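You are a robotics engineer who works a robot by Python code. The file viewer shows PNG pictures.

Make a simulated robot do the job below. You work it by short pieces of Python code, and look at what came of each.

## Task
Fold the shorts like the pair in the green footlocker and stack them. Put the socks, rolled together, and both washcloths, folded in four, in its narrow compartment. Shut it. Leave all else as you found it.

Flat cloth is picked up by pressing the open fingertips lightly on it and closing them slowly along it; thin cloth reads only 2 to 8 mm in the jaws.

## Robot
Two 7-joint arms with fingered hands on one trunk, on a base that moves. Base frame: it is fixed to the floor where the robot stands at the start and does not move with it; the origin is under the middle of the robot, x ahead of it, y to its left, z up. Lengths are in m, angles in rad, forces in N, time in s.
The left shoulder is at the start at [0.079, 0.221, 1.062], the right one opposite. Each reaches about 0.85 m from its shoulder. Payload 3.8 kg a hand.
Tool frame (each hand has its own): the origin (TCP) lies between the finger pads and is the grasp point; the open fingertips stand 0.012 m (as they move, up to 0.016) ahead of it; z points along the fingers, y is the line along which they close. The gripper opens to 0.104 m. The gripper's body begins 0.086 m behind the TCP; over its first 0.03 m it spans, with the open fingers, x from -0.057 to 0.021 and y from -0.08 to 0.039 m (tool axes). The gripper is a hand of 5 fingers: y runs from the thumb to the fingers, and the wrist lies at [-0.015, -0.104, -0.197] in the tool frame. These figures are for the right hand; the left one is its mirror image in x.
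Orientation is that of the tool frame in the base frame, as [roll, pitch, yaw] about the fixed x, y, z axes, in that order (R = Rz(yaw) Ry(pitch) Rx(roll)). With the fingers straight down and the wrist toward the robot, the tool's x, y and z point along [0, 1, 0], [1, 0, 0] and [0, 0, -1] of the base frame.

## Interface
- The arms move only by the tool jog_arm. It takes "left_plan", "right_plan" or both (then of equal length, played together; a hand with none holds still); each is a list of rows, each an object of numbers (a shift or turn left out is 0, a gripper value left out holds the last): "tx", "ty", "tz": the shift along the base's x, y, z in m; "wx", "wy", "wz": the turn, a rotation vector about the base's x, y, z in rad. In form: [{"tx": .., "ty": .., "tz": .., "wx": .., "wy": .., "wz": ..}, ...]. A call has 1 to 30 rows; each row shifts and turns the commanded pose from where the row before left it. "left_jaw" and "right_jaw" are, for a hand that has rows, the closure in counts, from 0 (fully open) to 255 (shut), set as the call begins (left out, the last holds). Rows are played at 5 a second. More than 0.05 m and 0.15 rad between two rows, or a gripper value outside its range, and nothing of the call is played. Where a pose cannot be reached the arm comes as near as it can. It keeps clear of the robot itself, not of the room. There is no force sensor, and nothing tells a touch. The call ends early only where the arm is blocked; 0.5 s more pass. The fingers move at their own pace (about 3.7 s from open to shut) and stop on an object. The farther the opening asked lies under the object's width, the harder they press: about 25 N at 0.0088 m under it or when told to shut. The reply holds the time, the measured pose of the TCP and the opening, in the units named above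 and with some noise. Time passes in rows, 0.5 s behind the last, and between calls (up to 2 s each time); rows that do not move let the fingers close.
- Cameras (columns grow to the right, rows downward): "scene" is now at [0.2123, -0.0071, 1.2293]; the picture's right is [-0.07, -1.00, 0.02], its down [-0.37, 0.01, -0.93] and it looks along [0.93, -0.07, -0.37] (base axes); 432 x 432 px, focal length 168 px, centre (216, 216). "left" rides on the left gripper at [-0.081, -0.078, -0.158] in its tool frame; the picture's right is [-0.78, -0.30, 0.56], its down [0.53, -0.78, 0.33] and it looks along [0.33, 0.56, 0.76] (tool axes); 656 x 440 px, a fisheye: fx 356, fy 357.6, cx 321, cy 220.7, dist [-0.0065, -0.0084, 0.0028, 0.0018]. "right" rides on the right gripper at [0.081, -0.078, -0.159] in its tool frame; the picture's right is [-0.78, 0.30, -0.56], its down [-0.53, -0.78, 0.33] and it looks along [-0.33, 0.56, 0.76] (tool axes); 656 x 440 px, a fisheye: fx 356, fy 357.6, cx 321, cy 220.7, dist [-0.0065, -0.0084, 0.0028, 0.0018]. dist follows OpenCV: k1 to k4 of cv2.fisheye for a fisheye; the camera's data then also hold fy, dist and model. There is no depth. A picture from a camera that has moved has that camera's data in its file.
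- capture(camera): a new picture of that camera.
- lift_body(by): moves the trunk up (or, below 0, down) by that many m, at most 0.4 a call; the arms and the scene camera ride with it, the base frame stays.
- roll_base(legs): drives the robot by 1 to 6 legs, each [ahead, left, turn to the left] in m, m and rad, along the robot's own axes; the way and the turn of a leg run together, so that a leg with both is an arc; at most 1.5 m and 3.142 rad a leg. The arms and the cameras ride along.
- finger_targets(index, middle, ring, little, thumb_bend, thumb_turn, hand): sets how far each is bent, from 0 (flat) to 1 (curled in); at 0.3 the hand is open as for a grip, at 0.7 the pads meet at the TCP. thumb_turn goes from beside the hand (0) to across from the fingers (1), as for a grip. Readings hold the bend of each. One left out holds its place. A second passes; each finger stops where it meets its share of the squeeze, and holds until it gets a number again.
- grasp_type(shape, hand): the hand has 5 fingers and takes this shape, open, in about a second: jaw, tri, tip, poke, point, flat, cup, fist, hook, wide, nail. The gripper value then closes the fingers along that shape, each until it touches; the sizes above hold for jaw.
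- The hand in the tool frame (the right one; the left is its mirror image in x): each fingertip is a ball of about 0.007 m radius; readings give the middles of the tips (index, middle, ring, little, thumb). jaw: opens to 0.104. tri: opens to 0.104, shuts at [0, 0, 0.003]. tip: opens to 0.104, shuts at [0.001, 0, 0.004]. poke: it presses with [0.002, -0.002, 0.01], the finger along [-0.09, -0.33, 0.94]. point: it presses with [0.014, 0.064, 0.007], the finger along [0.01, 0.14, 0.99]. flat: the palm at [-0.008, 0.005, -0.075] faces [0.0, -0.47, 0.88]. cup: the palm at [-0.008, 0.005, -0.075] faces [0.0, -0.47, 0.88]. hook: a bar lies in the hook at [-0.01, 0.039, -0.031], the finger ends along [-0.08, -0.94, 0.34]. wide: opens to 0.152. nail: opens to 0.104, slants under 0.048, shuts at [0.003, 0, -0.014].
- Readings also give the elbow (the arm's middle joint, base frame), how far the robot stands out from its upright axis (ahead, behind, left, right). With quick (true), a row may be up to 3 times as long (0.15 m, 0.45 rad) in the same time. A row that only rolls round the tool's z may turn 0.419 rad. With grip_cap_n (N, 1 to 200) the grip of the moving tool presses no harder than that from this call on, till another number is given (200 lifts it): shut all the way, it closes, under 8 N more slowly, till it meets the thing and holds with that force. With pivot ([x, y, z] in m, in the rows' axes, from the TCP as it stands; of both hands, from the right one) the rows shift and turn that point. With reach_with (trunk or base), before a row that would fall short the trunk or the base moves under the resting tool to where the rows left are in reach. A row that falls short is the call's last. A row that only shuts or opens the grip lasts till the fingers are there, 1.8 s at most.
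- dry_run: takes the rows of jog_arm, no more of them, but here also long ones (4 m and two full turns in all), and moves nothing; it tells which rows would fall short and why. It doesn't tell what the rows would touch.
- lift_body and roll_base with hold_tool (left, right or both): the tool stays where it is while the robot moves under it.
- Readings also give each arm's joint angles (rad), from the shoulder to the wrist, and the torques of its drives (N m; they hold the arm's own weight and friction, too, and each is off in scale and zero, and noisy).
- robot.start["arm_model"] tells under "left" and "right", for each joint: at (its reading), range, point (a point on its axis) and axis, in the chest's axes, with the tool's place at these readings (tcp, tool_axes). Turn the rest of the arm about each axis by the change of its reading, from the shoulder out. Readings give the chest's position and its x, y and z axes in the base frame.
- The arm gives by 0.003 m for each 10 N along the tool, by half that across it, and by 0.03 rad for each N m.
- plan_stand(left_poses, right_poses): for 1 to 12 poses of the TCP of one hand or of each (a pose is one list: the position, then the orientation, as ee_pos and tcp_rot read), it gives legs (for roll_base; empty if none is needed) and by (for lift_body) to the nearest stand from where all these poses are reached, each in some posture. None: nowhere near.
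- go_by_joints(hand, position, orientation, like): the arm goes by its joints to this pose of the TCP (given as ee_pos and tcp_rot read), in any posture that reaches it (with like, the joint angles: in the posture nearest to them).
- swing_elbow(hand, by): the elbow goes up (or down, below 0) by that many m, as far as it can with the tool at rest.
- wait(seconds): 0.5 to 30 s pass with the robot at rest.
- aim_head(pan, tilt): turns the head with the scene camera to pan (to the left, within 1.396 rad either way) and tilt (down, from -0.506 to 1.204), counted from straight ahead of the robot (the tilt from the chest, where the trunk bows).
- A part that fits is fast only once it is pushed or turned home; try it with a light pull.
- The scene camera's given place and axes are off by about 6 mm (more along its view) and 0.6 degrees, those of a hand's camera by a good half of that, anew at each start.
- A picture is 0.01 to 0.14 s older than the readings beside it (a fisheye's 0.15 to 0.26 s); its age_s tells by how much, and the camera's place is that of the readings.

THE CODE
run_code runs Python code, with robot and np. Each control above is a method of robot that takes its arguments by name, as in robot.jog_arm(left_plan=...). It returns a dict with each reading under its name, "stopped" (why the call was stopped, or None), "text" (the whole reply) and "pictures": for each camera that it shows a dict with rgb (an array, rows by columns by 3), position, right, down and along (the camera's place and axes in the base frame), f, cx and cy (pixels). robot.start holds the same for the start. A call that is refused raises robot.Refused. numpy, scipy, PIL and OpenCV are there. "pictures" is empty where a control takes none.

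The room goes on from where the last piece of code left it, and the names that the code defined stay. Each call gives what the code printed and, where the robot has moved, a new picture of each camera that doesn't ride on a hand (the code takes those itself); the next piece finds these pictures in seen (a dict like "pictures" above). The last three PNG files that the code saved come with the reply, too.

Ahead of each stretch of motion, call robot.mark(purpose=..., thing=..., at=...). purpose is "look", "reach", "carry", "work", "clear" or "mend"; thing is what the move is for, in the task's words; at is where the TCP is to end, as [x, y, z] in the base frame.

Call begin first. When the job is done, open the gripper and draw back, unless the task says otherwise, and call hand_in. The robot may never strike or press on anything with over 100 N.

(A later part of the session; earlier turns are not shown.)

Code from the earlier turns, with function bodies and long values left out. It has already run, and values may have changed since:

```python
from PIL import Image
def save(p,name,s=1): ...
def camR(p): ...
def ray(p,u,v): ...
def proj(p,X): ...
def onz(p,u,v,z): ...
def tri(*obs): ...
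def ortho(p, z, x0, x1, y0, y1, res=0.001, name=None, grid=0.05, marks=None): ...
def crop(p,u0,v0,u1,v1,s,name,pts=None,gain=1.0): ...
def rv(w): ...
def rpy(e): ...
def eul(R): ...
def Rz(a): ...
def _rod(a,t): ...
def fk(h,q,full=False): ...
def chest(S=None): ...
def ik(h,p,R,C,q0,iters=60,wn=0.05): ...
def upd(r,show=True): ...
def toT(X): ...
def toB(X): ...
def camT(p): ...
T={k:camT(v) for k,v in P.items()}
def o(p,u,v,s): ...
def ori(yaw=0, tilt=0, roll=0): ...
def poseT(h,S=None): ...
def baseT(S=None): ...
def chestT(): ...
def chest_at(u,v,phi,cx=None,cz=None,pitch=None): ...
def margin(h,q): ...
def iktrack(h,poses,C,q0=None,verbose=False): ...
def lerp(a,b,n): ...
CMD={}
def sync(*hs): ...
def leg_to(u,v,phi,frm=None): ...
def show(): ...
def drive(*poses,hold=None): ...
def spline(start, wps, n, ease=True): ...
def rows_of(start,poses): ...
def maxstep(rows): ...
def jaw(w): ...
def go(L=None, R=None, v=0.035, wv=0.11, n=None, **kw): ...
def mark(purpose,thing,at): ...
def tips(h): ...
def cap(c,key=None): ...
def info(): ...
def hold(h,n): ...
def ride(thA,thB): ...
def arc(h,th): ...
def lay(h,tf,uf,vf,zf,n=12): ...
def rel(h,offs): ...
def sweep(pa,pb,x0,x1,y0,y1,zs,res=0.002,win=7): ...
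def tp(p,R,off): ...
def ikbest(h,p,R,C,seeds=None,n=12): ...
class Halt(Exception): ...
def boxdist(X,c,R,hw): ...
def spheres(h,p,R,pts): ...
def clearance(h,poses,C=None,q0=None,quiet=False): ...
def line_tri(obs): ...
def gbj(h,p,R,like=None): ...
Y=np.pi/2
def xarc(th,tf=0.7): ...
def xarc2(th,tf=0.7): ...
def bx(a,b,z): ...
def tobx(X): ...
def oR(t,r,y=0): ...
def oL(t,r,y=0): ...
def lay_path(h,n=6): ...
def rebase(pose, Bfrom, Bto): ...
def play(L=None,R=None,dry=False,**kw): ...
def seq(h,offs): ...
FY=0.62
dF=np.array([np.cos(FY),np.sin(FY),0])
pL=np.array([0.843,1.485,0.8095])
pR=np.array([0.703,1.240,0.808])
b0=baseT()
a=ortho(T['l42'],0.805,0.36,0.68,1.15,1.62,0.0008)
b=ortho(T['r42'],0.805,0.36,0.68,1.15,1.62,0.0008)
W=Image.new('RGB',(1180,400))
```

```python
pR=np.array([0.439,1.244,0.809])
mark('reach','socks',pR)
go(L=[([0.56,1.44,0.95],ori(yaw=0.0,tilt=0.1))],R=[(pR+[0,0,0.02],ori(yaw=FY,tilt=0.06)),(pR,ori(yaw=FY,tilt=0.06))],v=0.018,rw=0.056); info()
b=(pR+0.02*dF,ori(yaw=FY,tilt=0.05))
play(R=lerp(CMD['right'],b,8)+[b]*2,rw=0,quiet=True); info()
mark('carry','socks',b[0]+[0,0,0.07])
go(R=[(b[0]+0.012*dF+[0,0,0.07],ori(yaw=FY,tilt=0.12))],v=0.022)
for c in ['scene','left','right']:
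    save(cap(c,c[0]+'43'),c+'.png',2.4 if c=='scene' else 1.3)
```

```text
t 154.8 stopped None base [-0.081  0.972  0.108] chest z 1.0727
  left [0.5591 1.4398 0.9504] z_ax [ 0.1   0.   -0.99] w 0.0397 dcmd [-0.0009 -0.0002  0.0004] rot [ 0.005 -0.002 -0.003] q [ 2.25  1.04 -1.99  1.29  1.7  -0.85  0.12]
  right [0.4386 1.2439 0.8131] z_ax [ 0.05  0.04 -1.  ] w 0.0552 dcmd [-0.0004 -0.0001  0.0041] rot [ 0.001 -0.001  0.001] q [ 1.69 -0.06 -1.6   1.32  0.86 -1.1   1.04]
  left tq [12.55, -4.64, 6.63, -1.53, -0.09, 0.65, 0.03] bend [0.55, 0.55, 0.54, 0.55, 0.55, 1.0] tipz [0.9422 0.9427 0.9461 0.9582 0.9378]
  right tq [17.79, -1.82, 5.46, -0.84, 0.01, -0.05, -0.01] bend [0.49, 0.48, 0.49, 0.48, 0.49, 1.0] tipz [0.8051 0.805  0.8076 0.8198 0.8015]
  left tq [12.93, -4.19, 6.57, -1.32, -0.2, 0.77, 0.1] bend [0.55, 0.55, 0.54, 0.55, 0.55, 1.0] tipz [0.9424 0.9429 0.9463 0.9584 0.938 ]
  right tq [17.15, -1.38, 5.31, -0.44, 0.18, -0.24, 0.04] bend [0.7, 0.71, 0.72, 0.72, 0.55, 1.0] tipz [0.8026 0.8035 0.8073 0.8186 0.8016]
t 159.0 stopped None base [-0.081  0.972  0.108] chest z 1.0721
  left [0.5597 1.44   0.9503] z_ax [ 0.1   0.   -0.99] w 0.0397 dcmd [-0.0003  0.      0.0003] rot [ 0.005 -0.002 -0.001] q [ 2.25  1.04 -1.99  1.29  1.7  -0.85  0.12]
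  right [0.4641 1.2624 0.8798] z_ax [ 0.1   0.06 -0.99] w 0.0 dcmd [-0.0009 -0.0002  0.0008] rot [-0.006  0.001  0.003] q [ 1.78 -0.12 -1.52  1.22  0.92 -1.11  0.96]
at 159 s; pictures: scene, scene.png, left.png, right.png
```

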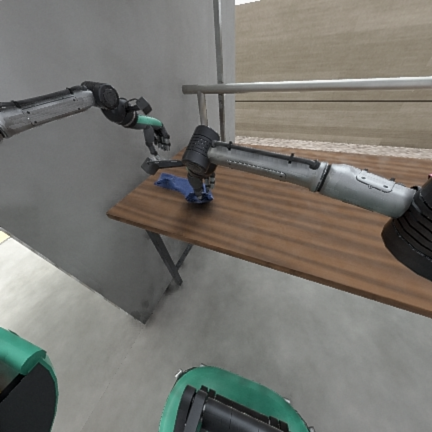

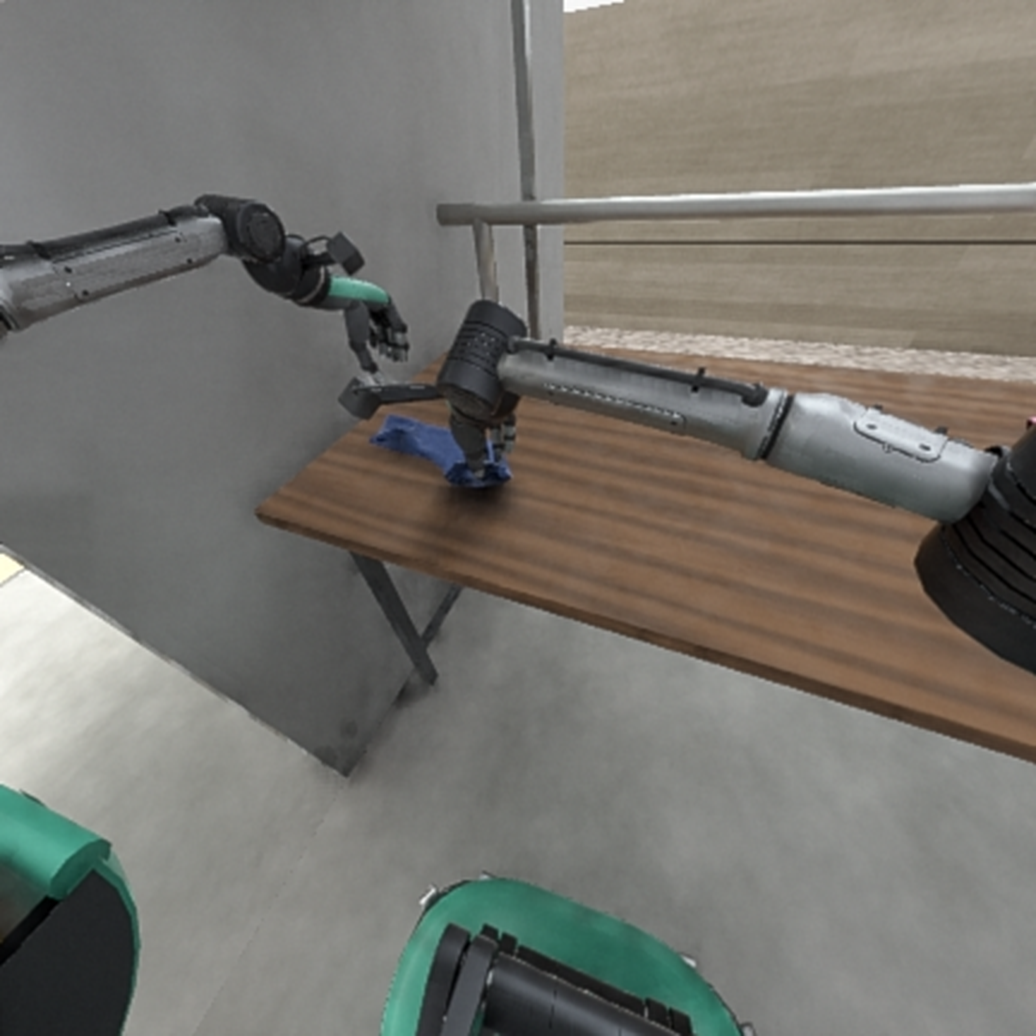

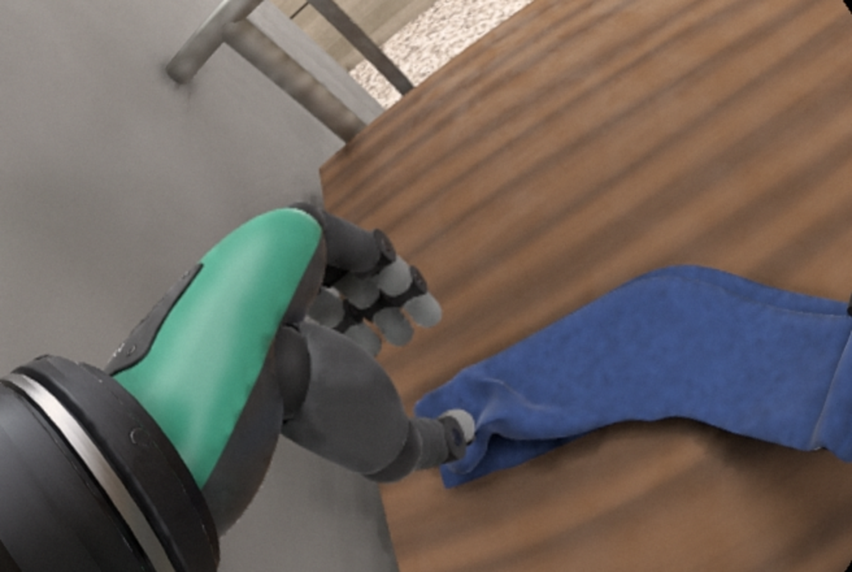

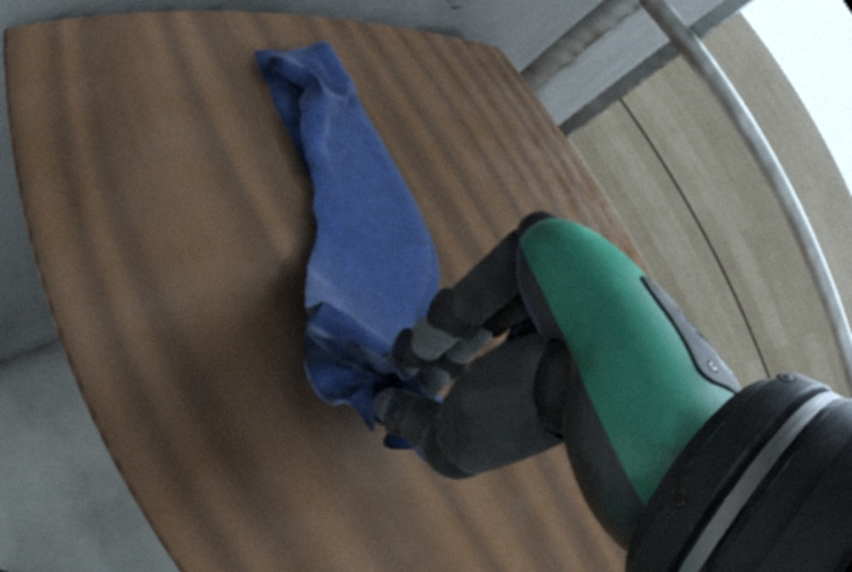

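```python
B3=(0.03,0.80,0.0)
Rf=rebase((np.array([0.62,0.73,0.87]),ori(yaw=1.5,tilt=0.25)),B3,baseT()); print(Rf[0])
mark('carry','socks',[0.62,0.73,0.87])
go(R=[([0.455,1.18,0.90],ori(yaw=0.85,tilt=0.2)),([0.475,1.07,0.89],ori(yaw=1.25,tilt=0.25)),Rf],v=0.028)
save(cap('scene','s44'),'scene.png',2.4); save(cap('right','r44'),'right.png',1.3)
```

```text
[0.5132901  0.96566491 0.87      ]
t 162.9 stopped None base [-0.081  0.972  0.108] chest z 1.0729
  left [0.56   1.4397 0.9502] z_ax [ 0.1   0.   -0.99] w 0.0397 dcmd [ 0.     -0.0003  0.0002] rot [ 0.005 -0.002 -0.003] q [ 2.27  1.04 -2.03  1.29  1.72 -0.84  0.12]
  right [0.5121 0.9659 0.8701] z_ax [-0.02  0.25 -0.97] w 0.0 dcmd [-0.0011  0.0003  0.0001] rot [0.004 0.006 0.003] q [ 1.53  0.7  -1.22  1.38  2.06 -1.14 -1.  ]
at 163 s; pictures: scene, scene.png, right.png
```

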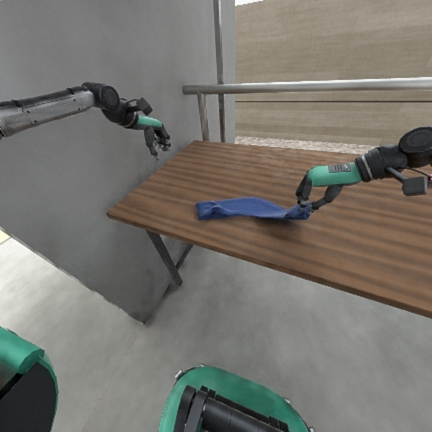

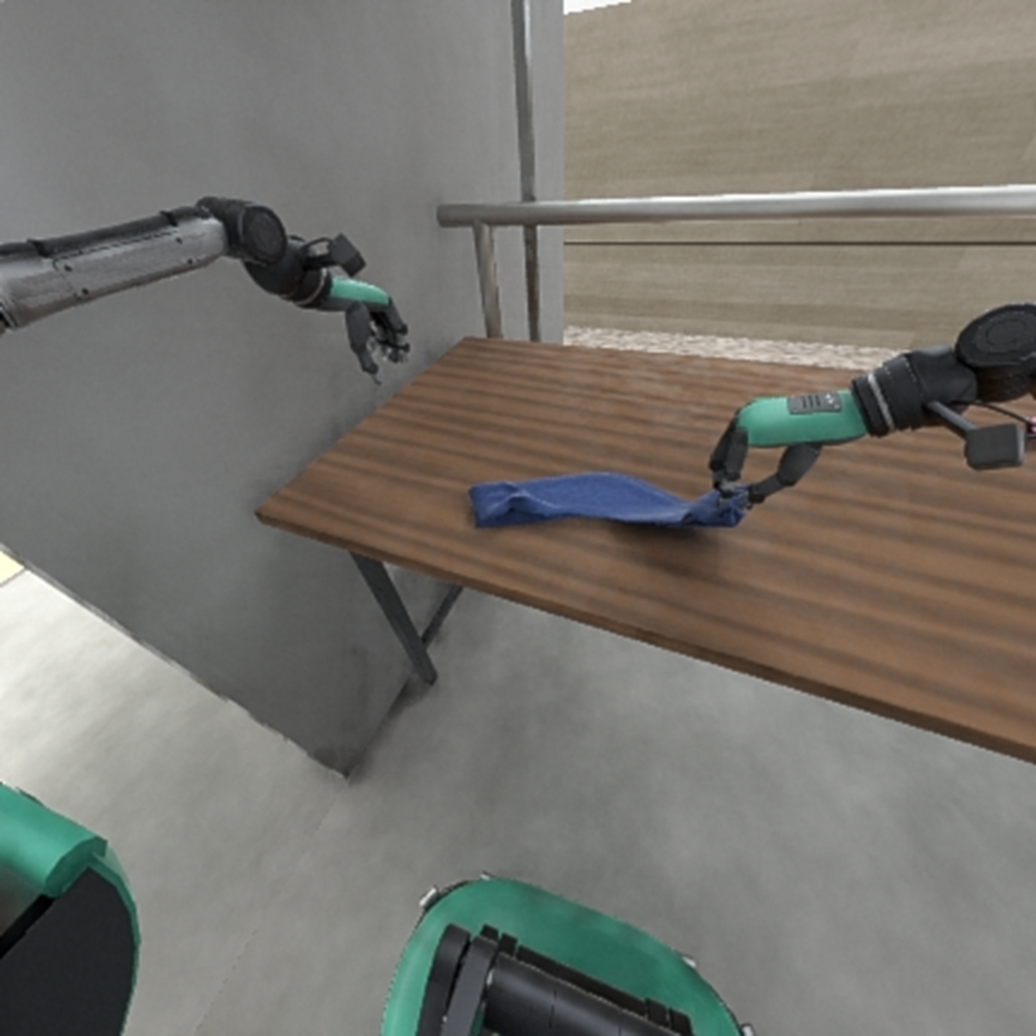

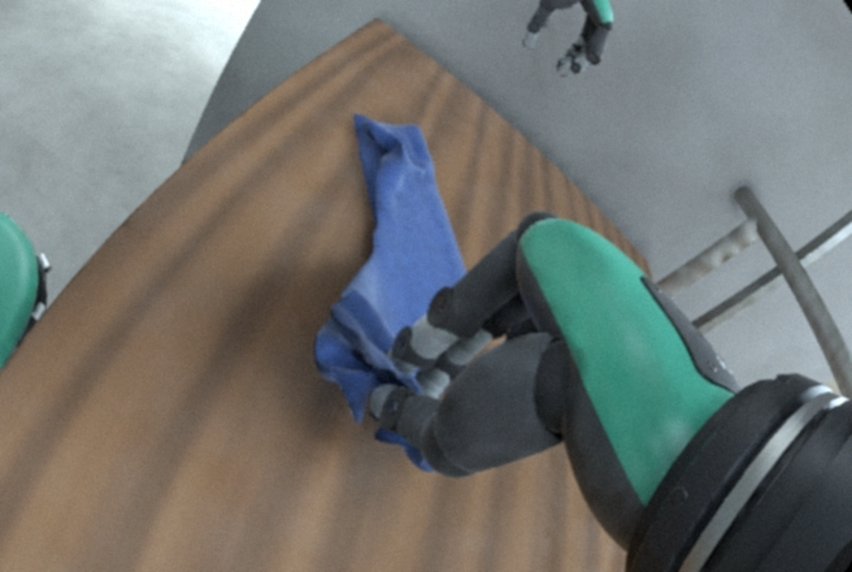

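```python
upd(robot.aim_head(pan=0.08,tilt=0.55),False)
drive(B3)
for c in ['scene','left','right']:
    save(cap(c,c[0]+'45'),c+'.png',2.4 if c=='scene' else 1.3)
a=ortho(T['s45'],0.805,0.42,0.78,0.62,1.18,0.001);b=ortho(T['l45'],0.805,0.42,0.78,0.62,1.18,0.001)
W=Image.new('RGB',(1120,360));W.paste(a,(0,0));W.paste(b,(560,0));W.save('left.png')
```

```text
t 166.4 stopped None base [0.034 0.799 0.   ] chest z 1.0728
  left [0.717  1.195  0.9509] z_ax [ 0.1  -0.01 -0.99] w 0.0397 dcmd [0. 0. 0.] rot [0. 0. 0.] q [ 2.27  1.04 -2.03  1.28  1.73 -0.84  0.11]
  right [0.6187 0.7288 0.8712] z_ax [ 0.02  0.25 -0.97] w 0.0 dcmd [0. 0. 0.] rot [0. 0. 0.] q [ 1.53  0.7  -1.22  1.38  2.05 -1.13 -1.  ]
at 167 s; pictures: scene, scene.png, right.png, left.png
```

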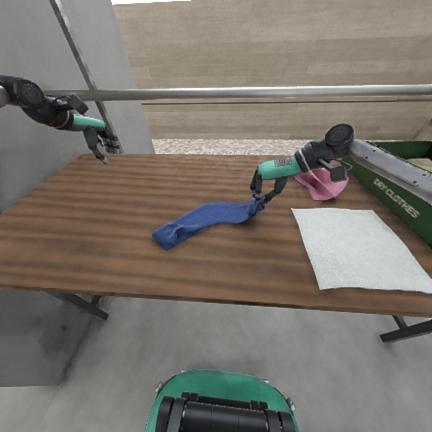

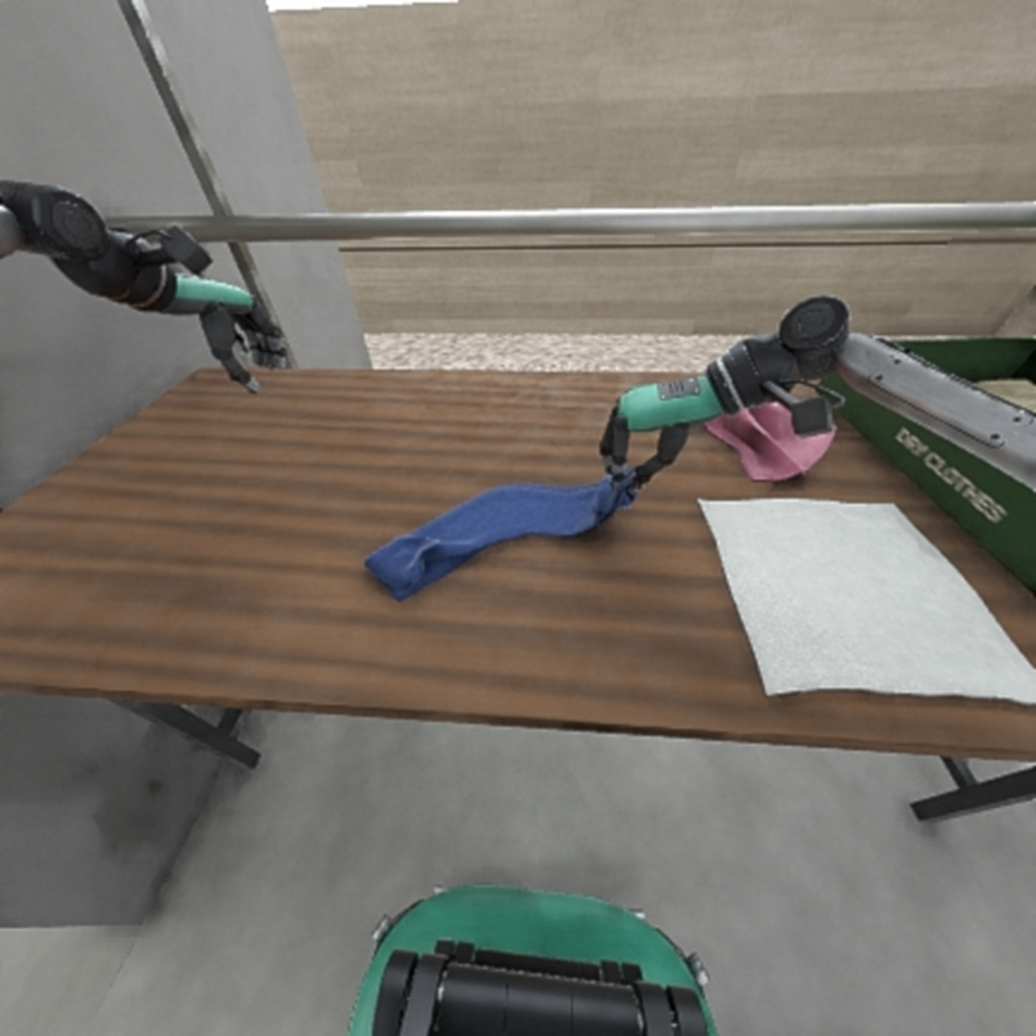

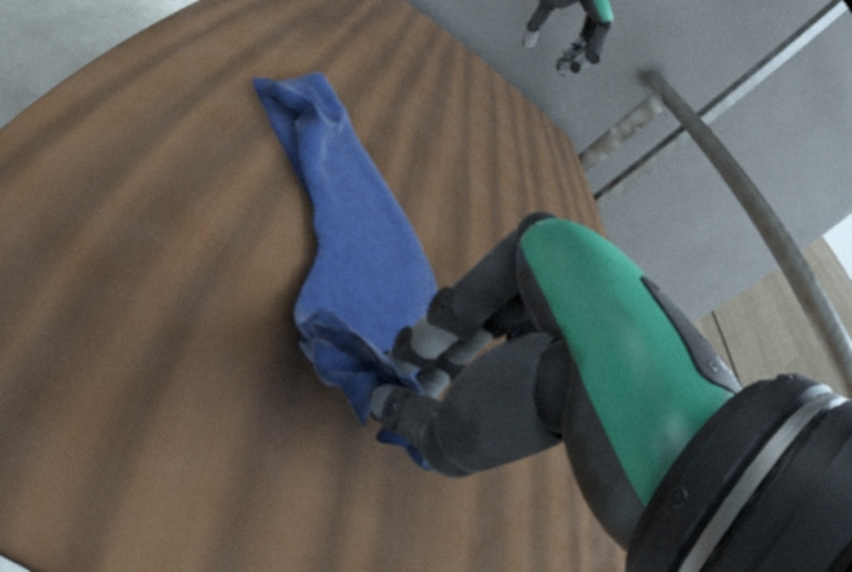

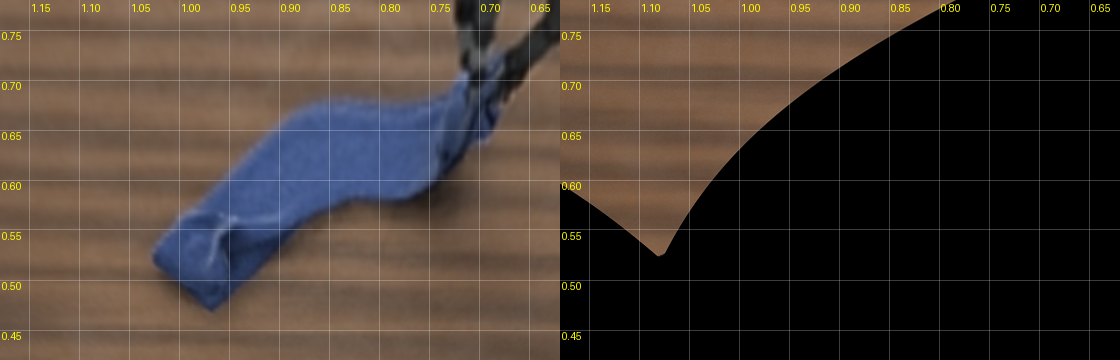

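```python
YR=1.52
Rw=[([0.621,0.755,0.862],ori(yaw=YR,tilt=-0.05)),([0.623,0.785,0.845],ori(yaw=YR,tilt=-0.45)),([0.624,0.800,0.829],ori(yaw=YR,tilt=-0.7))]
Lw=[([0.60,1.10,0.96],ori(yaw=-0.75,tilt=0.1))]
mark('work','socks',Rw[-1][0])
go(L=Lw,R=Rw,v=0.03,wv=0.1,force=False)
for c in ['scene','left','right']:
    save(cap(c,c[0]+'46'),c+'.png',2.4 if c=='scene' else 1.3)
crop(T['s46'],140,160,290,260,7,'scene.png',gain=1.5)
```

```text
t 170.0 stopped None base [0.034 0.799 0.   ] chest z 1.074
  left [0.6002 1.1002 0.9599] z_ax [ 0.07 -0.07 -0.99] w 0.0397 dcmd [ 0.0002  0.0002 -0.0001] rot [-0.001 -0.001  0.   ] q [ 2.25  1.3  -1.86  1.7   1.99 -1.   -0.42]
  right [0.6236 0.8002 0.8283] z_ax [-0.03 -0.64 -0.77] w 0.0 dcmd [-0.0004  0.0002 -0.0007] rot [ 0.    -0.    -0.001] q [ 1.82 -0.06 -1.65  0.77  1.6  -1.56 -0.69]
at 170 s; pictures: scene, left.png, right.png, scene.png
```

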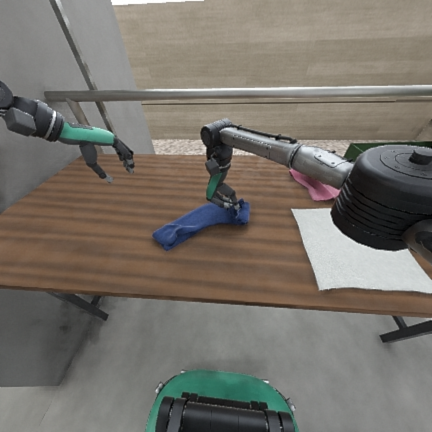

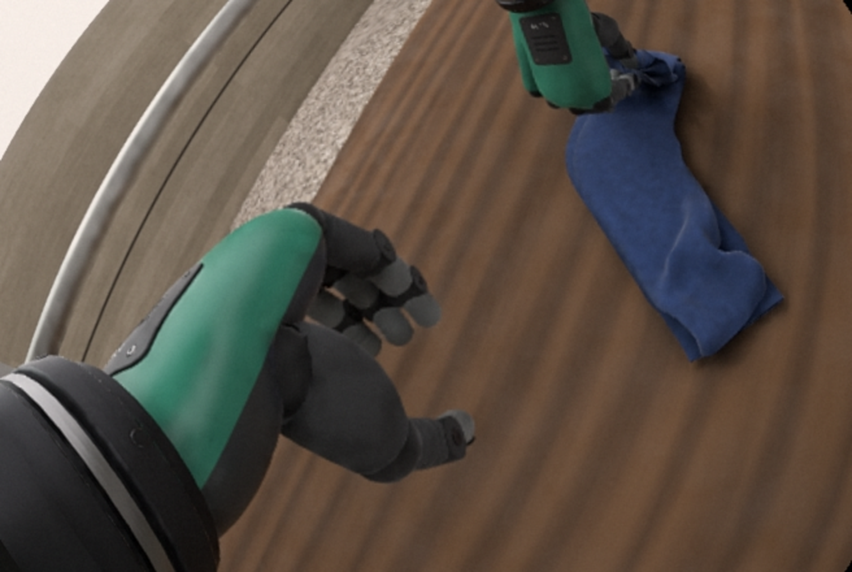

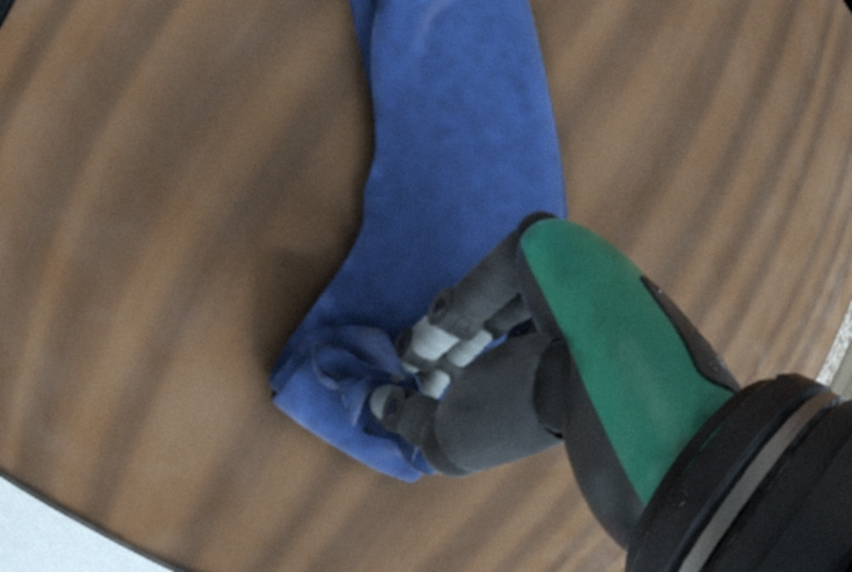

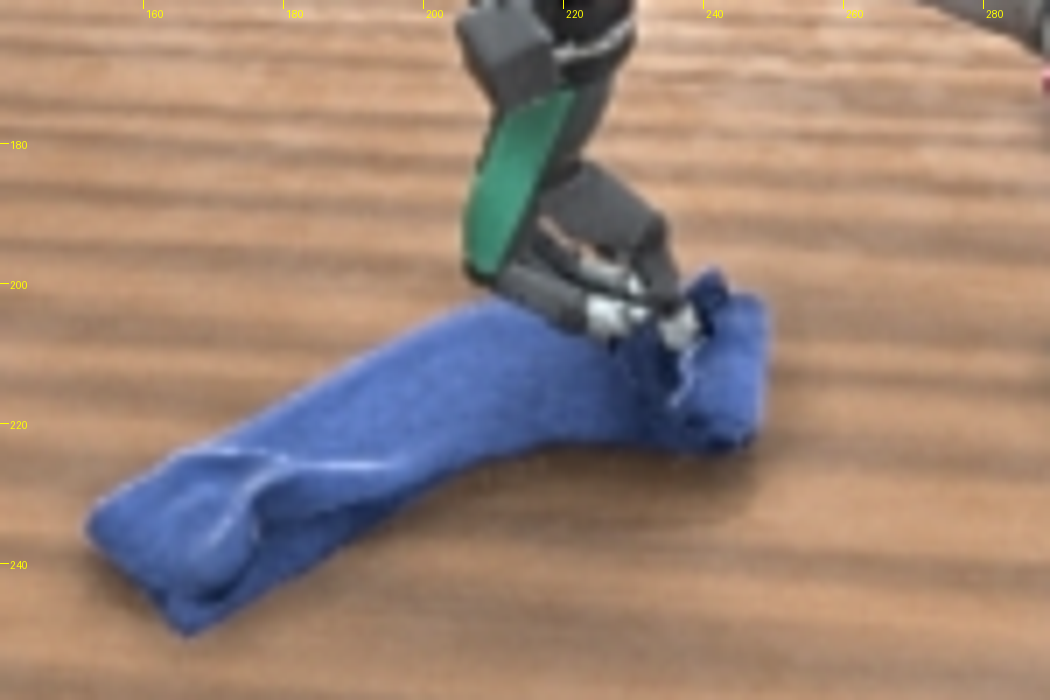

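```python
p0=CMD['right'][0]
ps=[(p0+np.array(d_),ori(yaw=YR,tilt=t_)) for d_,t_ in [([0,0.0,0.001],-0.69),([0,0.002,0.003],-0.66),([0,0.006,0.006],-0.6),([0,0.014,0.014],-0.52),([0,0.022,0.028],-0.42),([0,0.022,0.05],-0.32)]]
ps+=spline(ps[-1],[([0.60,0.74,0.94],ori(yaw=1.4,tilt=-0.05)),([0.56,0.60,0.94],ori(yaw=1.25,tilt=0.1))],9,ease=False)
Lp=[CMD['left']]*6+spline(CMD['left'],[([0.615,0.80,0.885],ori(yaw=-Y))],12)
mark('clear','socks',ps[-1][0])
play(L=Lp,R=ps,rw=0.035,lw=0.04)
for c in ['scene','left','right']:
    save(cap(c,c[0]+'47'),c+'.png',2.4 if c=='scene' else 1.3)
crop(T['s47'],140,160,290,260,7,'scene.png',gain=1.5)
```

```text
t 174.0 stopped None base [0.034 0.799 0.   ] chest z 1.0726
  left [0.615 0.799 0.885] z_ax [-0. -0. -1.] w 0.0397 dcmd [-0.    -0.001  0.   ] rot [-0.     0.003 -0.003] q [ 1.98  0.44 -1.77  1.27  2.26 -1.06 -0.92]
  right [0.5609 0.5992 0.9399] z_ax [ 0.03  0.1  -0.99] w 0.0355 dcmd [ 0.0009 -0.0008 -0.0001] rot [0.002 0.001 0.   ] q [ 1.68  1.14 -1.23  1.75  2.02 -1.2  -0.7 ]
at 174 s; pictures: scene, left.png, right.png, scene.png
```

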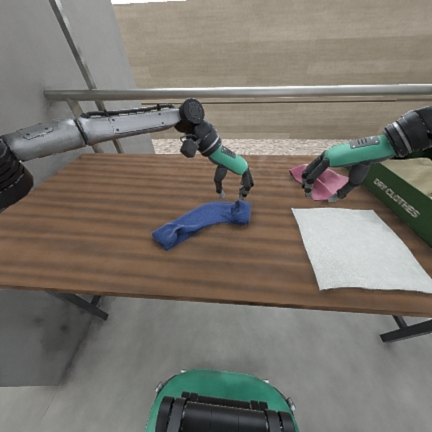

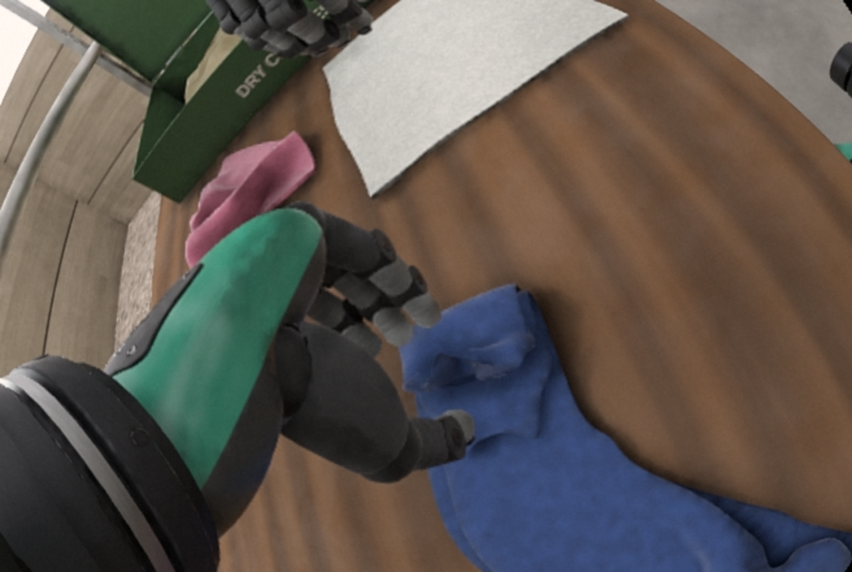

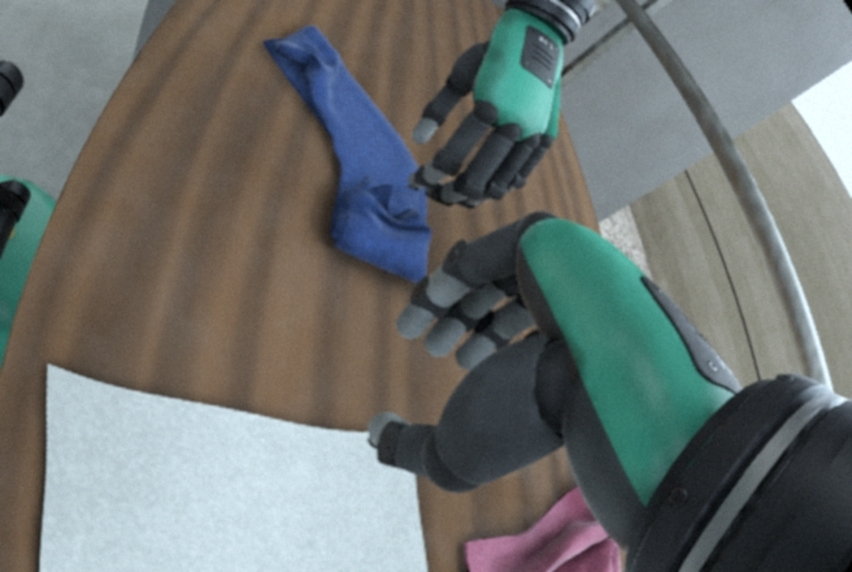

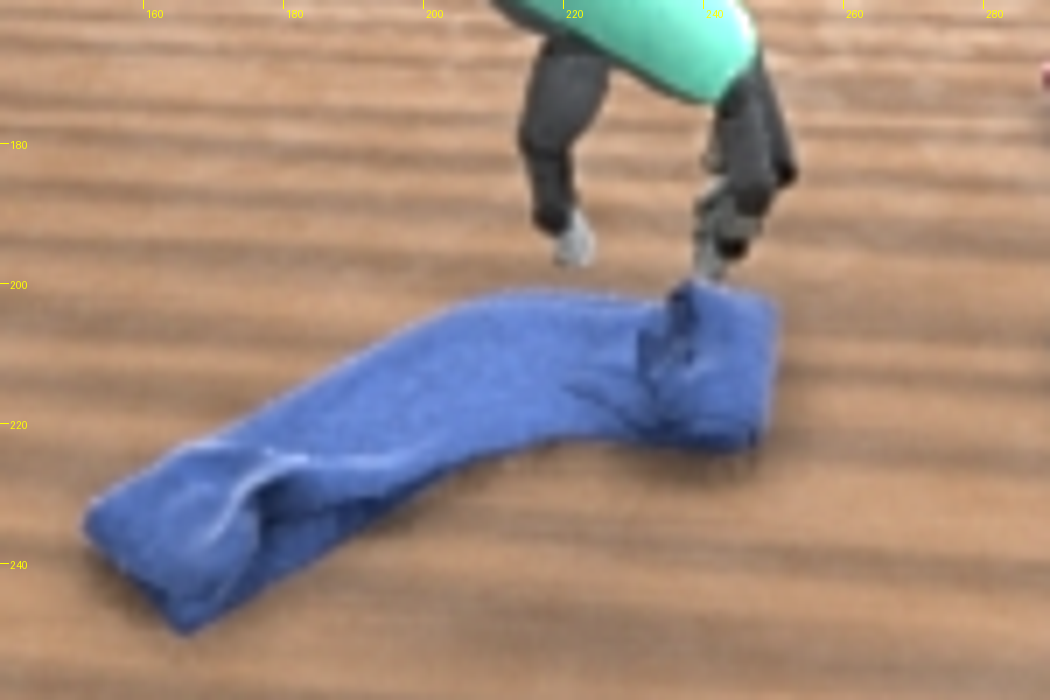

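```python
def ortho3(keys,z,x0,x1,y0,y1,res,name,gain=1.5,grid=0.05,marks=None):
    ims=[ortho(T[k],z,x0,x1,y0,y1,res,grid=grid,marks=marks) for k in keys]; w,h=ims[0].size
    W=Image.new('RGB',(w*len(ims)+4*(len(ims)-1),h))
    for i,im in enumerate(ims): W.paste(im,(i*(w+4),0))
    Image.fromarray(np.clip(np.asarray(W)*gain,0,255).astype(np.uint8)).save(name)
ortho3(['l47','r47','s47'],0.808,0.44,0.72,0.70,1.05,0.0008,'a.png')
print(tri(o(T['l47'],517,286,1.3),o(T['r47'],333,243,1.3)))
```

```text
(array([0.5778, 0.7466, 0.8112]), [0.0008, 0.0008])
at 174 s; pictures: a.png
```

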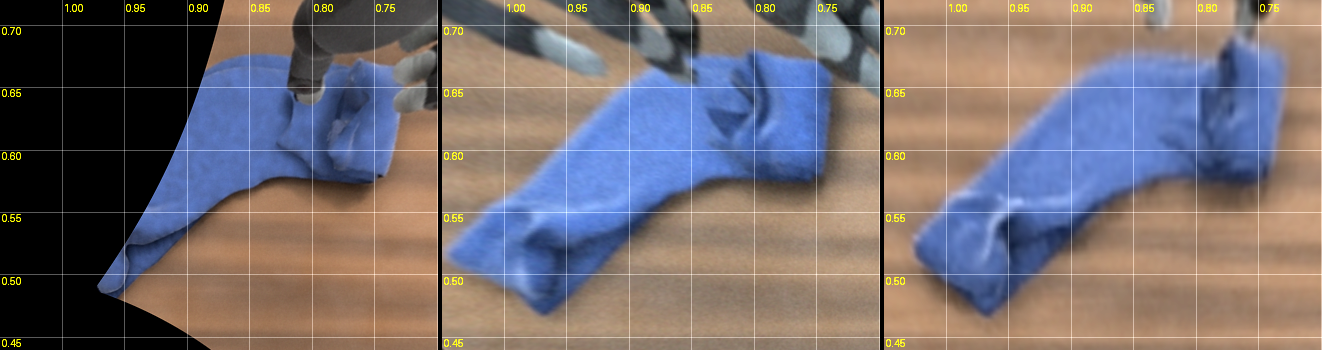

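```python
def dirv(a): return np.array([np.cos(a),np.sin(a),0.])
def grip_rear(c,ang,w,th,press=0.0035,h='left',via=None):
    # c: centre of rear edge, ang: rolling direction; fingers behind, thumb on top (th: thickness under the thumb)
    d=dirv(ang); yaw=ang-np.pi; lat=ori(yaw=yaw)[:,0]*(1 if h=='left' else -1)
    half=w/2+0.007; tilt=-np.arctan(th/(2*half))
    p=np.array([c[0],c[1],0])+d*(w/2-0.004)-lat*0.006
    p[2]=0.801+0.011+th/2-press
    R=ori(yaw=yaw,tilt=tilt); key='L' if h=='left' else 'R'; wk='lw' if h=='left' else 'rw'
    go(**{key:(via or [])+[(p+[0,0,0.035],R),(p,R)],wk:w},v=0.025,quiet=True); info()
    b=(p+d*(w*0.38)+[0,0,-0.0005],ori(yaw=yaw,tilt=tilt*0.7)); n=int(np.ceil(w/0.028/0.2))+1
    play(**{key:lerp(CMD[h],b,n)+[b],wk:0},quiet=True); info()
def turn_over(h,ang0,ang1,adv,lift,zf,tf=0.75,n=9):
    p0,R0_=CMD[h]; out=[]; d=(dirv(ang0)+dirv(ang1)); d/=np.linalg.norm(d)
    for k in range(1,n+1):
        s=k/n; s=s-0.4*np.sin(2*np.pi*s)/(2*np.pi); th=s*np.pi
        p=p0+d*adv*(1-np.cos(th))/2; p[2]=0.813+(zf-0.813)*s+lift*np.sin(th)
        out.append((p,ori(yaw=ang0+(ang1-ang0)*s-np.pi,tilt=tf*s)))
    return out
A2=1.66
mark('work','socks',[0.612,0.815,0.83])
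grip_rear([0.621,0.742],A2,0.033,0.004)
save(cap('left','l48'),'a.png',1.3)
play(L=turn_over('left',A2,A2,0.05,0.026,0.829))
save(cap('left','l49'),'left.png',1.3)
crop(cap('scene','s49'),140,160,290,260,7,'scene.png',gain=1.5)
```

```text
left tq [12.3, -0.71, 2.46, -0.83, -0.15, 0.21, 0.07] bend [0.57, 0.57, 0.57, 0.57, 0.57, 1.0] tipz [0.802  0.8016 0.8055 0.8175 0.8066]
  right tq [17.25, -0.37, 9.43, -1.12, 0.36, 1.0, 0.05] bend [0.56, 0.56, 0.56, 0.57, 0.56, 1.0] tipz [0.933  0.9328 0.9355 0.9483 0.9276]
  left tq [10.68, 0.45, 1.73, -0.47, -0.37, -0.15, -0.02] bend [0.7, 0.71, 0.71, 0.72, 0.64, 1.0] tipz [0.8034 0.8042 0.8076 0.8194 0.8068]
  right tq [17.93, -0.26, 9.74, -1.27, 0.39, 0.87, 0.09] bend [0.56, 0.56, 0.56, 0.57, 0.56, 1.0] tipz [0.9322 0.9319 0.9346 0.9474 0.9268]
t 179.9 stopped None base [0.034 0.799 0.   ] chest z 1.0725
  left [0.6083 0.816  0.8296] z_ax [ 0.06 -0.68 -0.73] w 0.0 dcmd [-0.0001 -0.0002  0.0006] rot [-0.    -0.002 -0.002] q [ 1.24  0.7  -1.18  1.35  2.57 -0.89 -1.54]
  right [0.5601 0.5995 0.9401] z_ax [ 0.03  0.1  -0.99] w 0.0355 dcmd [ 0.0001 -0.0005  0.0001] rot [0.002 0.001 0.001] q [ 1.68  1.14 -1.23  1.75  2.02 -1.2  -0.69]
at 180 s; pictures: scene, a.png, left.png, scene.png
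```

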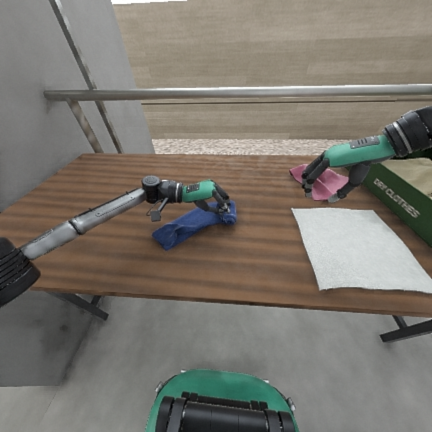

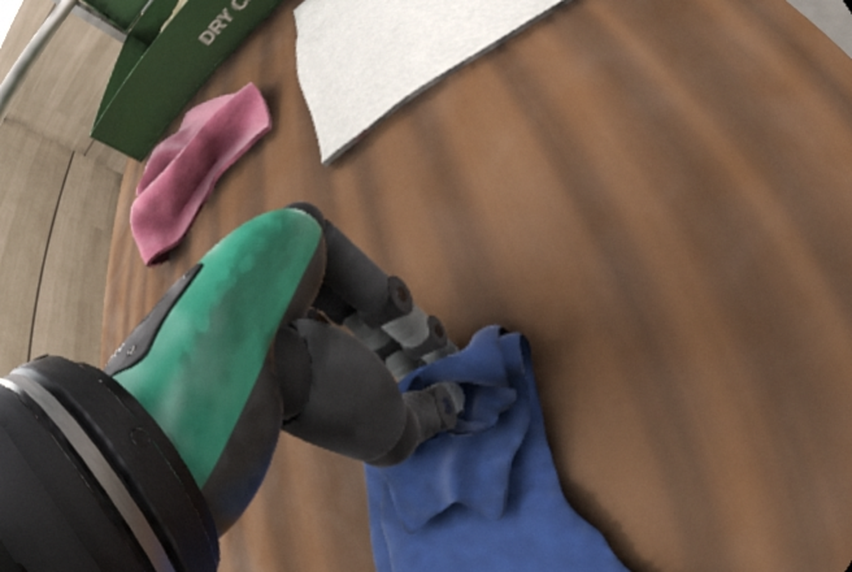

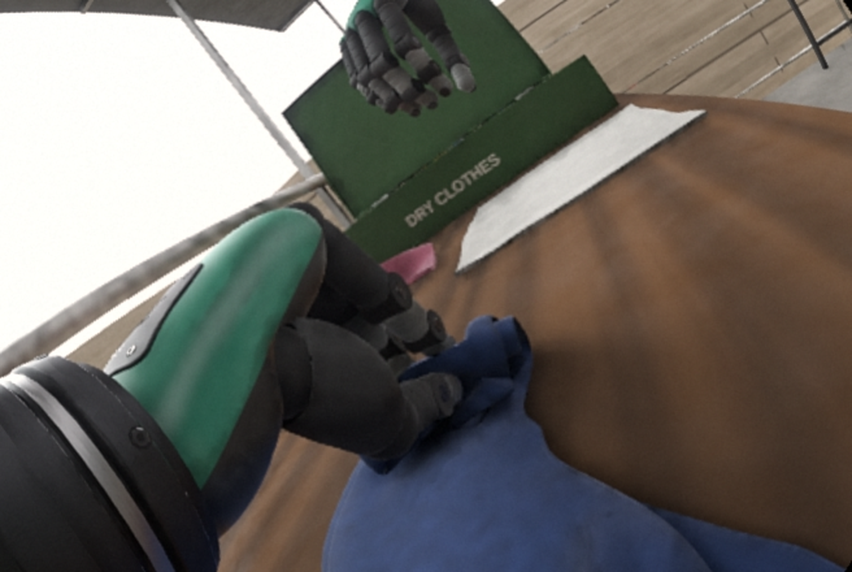

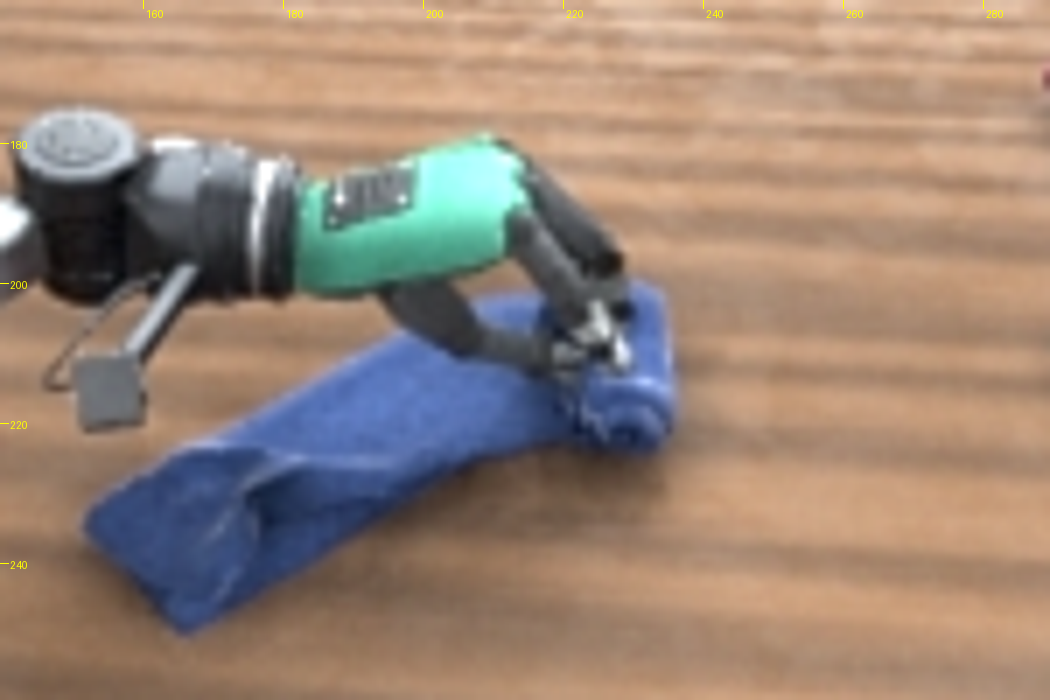

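```python
def let_go(h,ang,w,back,fw=0.02,tf=0.75,zb=0.875):
    p0,_=CMD[h]; d=dirv(ang); yaw=ang-np.pi
    ps=[(p0+d*a_+[0,0,z_],ori(yaw=yaw,tilt=tf*t_)) for a_,z_,t_ in [(0,0.001,0.99),(0.1*fw,0.003,0.94),(0.35*fw,0.003,0.84),(0.7*fw,0.003,0.7),(fw,0.008,0.55),(fw,0.022,0.4)]]
    ps+=spline(ps[-1],[(np.r_[(p0+d*back)[:2],zb],ori(yaw=yaw))],4,ease=False)
    play(**{('L' if h=='left' else 'R'):ps,('lw' if h=='left' else 'rw'):w})
mark('work','socks',[0.61,0.81,0.875])
let_go('left',A2,0.04,0.0)
save(cap('left','l50'),'left.png',1.3); cap('right','r50')
crop(cap('scene','s50'),140,160,290,260,7,'scene.png',gain=1.5)
ortho3(['l50','r50','s50'],0.812,0.44,0.72,0.70,1.05,0.0008,'a.png')
```

```text
t 182.2 stopped None base [0.034 0.799 0.   ] chest z 1.0721
  left [0.6087 0.8154 0.8743] z_ax [-0.  0. -1.] w 0.0412 dcmd [ 0.0003 -0.0008 -0.0007] rot [ 0.003  0.002 -0.   ] q [ 1.8   0.55 -1.52  1.39  1.96 -1.1  -0.73]
  right [0.5602 0.599  0.9396] z_ax [ 0.03  0.1  -0.99] w 0.0355 dcmd [ 0.0002 -0.001  -0.0004] rot [0.002 0.001 0.001] q [ 1.68  1.14 -1.23  1.75  2.02 -1.2  -0.69]
at 182 s; pictures: scene, left.png, scene.png, a.png
```

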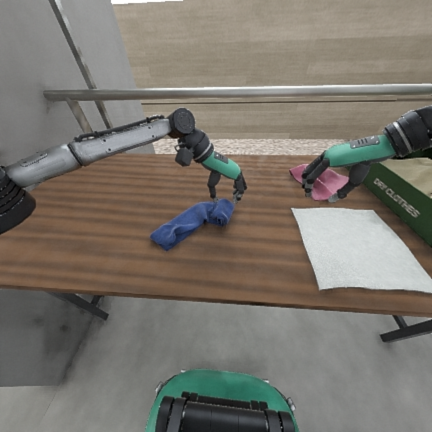

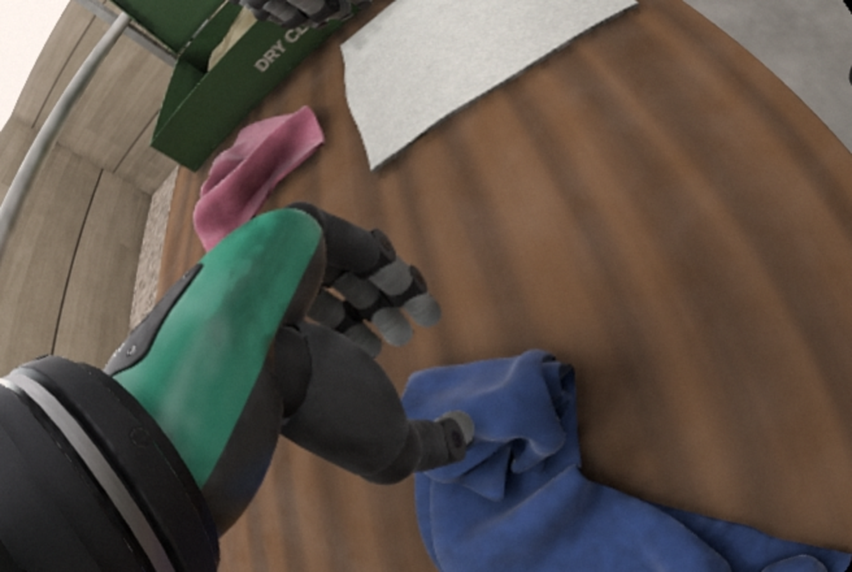

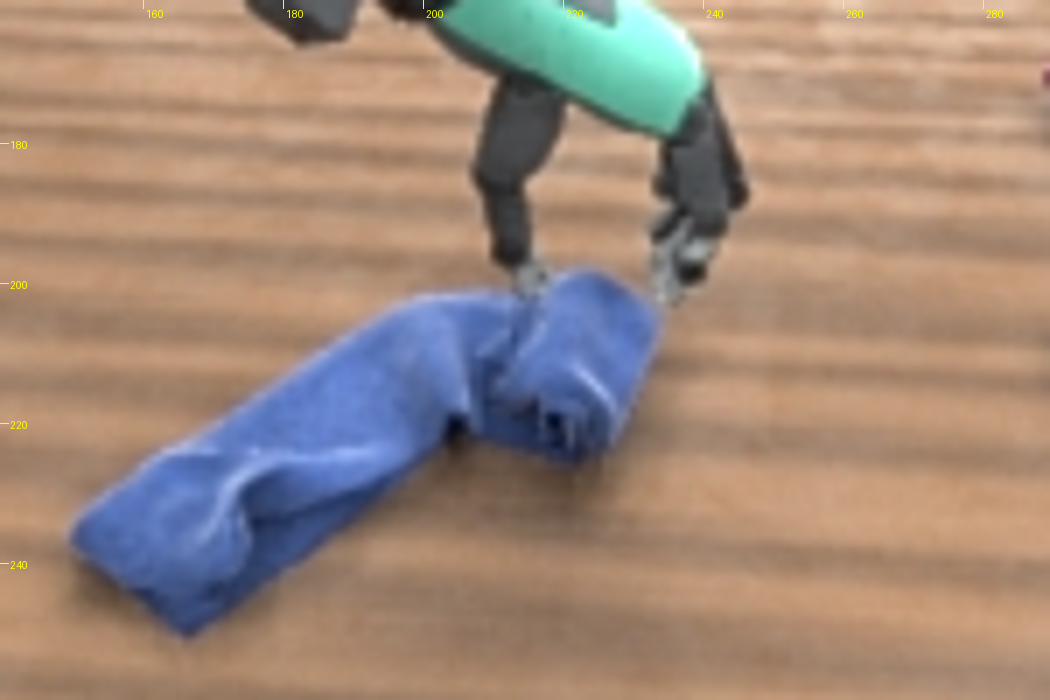

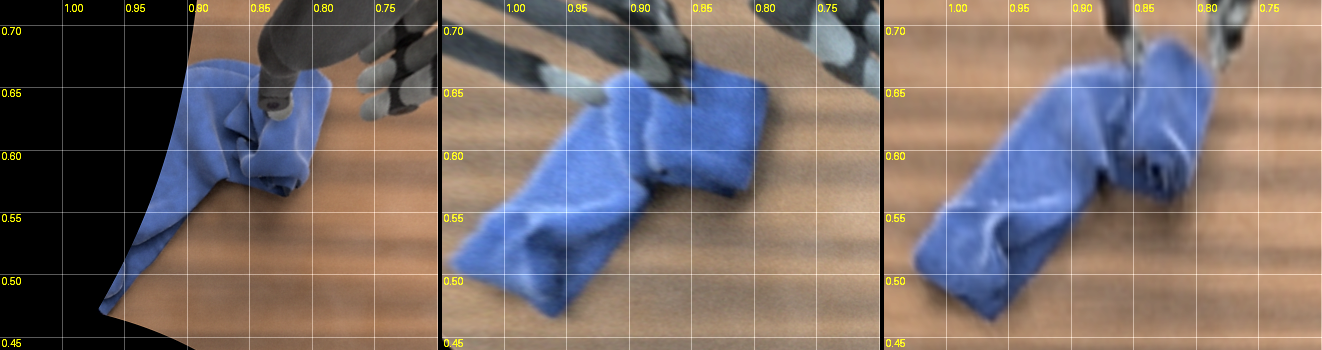

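```python
A3=1.86; A3e=2.22
mark('work','socks',[0.59,0.87,0.835])
grip_rear([0.612,0.800],A3,0.037,0.007)
p0,R_=CMD['left']; back=[(p0-dirv(1.7)*a_+[0,0,z_],R_) for a_,z_ in [(0.006,0.005),(0.016,0.008)]]
CM=CMD['left']; CMD['left']=back[-1]; ps=turn_over('left',A3,A3e,0.064,0.034,0.836,n=10); CMD['left']=CM
ps=[(p+[0,0,max(0,0.005-0.001*i)],R) for i,(p,R) in enumerate(ps)]
play(L=back+ps)
save(cap('left','l51'),'left.png',1.3); cap('right','r51')
crop(cap('scene','s51'),140,160,290,260,7,'scene.png',gain=1.5)
crop(T['r51'],180,0,380,220,4,'a.png',gain=1.5)
```

```text
left tq [11.84, 0.0, 3.43, 0.45, -0.13, 0.21, 0.14] bend [0.56, 0.56, 0.56, 0.55, 0.57, 1.0] tipz [0.8017 0.8022 0.8057 0.8163 0.8089]
  right tq [17.07, -0.25, 9.47, -1.22, 0.37, 0.96, 0.1] bend [0.56, 0.56, 0.56, 0.57, 0.56, 1.0] tipz [0.9323 0.9321 0.9348 0.9476 0.9269]
  left tq [9.14, -0.72, 2.49, 0.23, 0.0, 0.04, 0.08] bend [0.71, 0.71, 0.71, 0.72, 0.64, 1.0] tipz [0.8062 0.8055 0.8093 0.822  0.8083]
  right tq [17.65, -0.3, 9.71, -1.0, 0.37, 0.87, 0.09] bend [0.56, 0.56, 0.56, 0.57, 0.56, 1.0] tipz [0.9324 0.9322 0.9349 0.9477 0.927 ]
t 189.9 stopped None base [0.034 0.799 0.   ] chest z 1.0723
  left [0.5709 0.8671 0.8345] z_ax [ 0.41 -0.54 -0.73] w 0.0 dcmd [-0.0003  0.0002 -0.0015] rot [0.001 0.001 0.001] q [ 1.    1.12 -1.12  2.02  2.05 -0.08 -0.92]
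  right [0.56   0.5994 0.9399] z_ax [ 0.03  0.1  -0.99] w 0.0355 dcmd [ 0.     -0.0006 -0.0001] rot [0.002 0.001 0.   ] q [ 1.68  1.14 -1.23  1.75  2.02 -1.2  -0.69]
at 190 s; pictures: scene, left.png, scene.png, a.png
```

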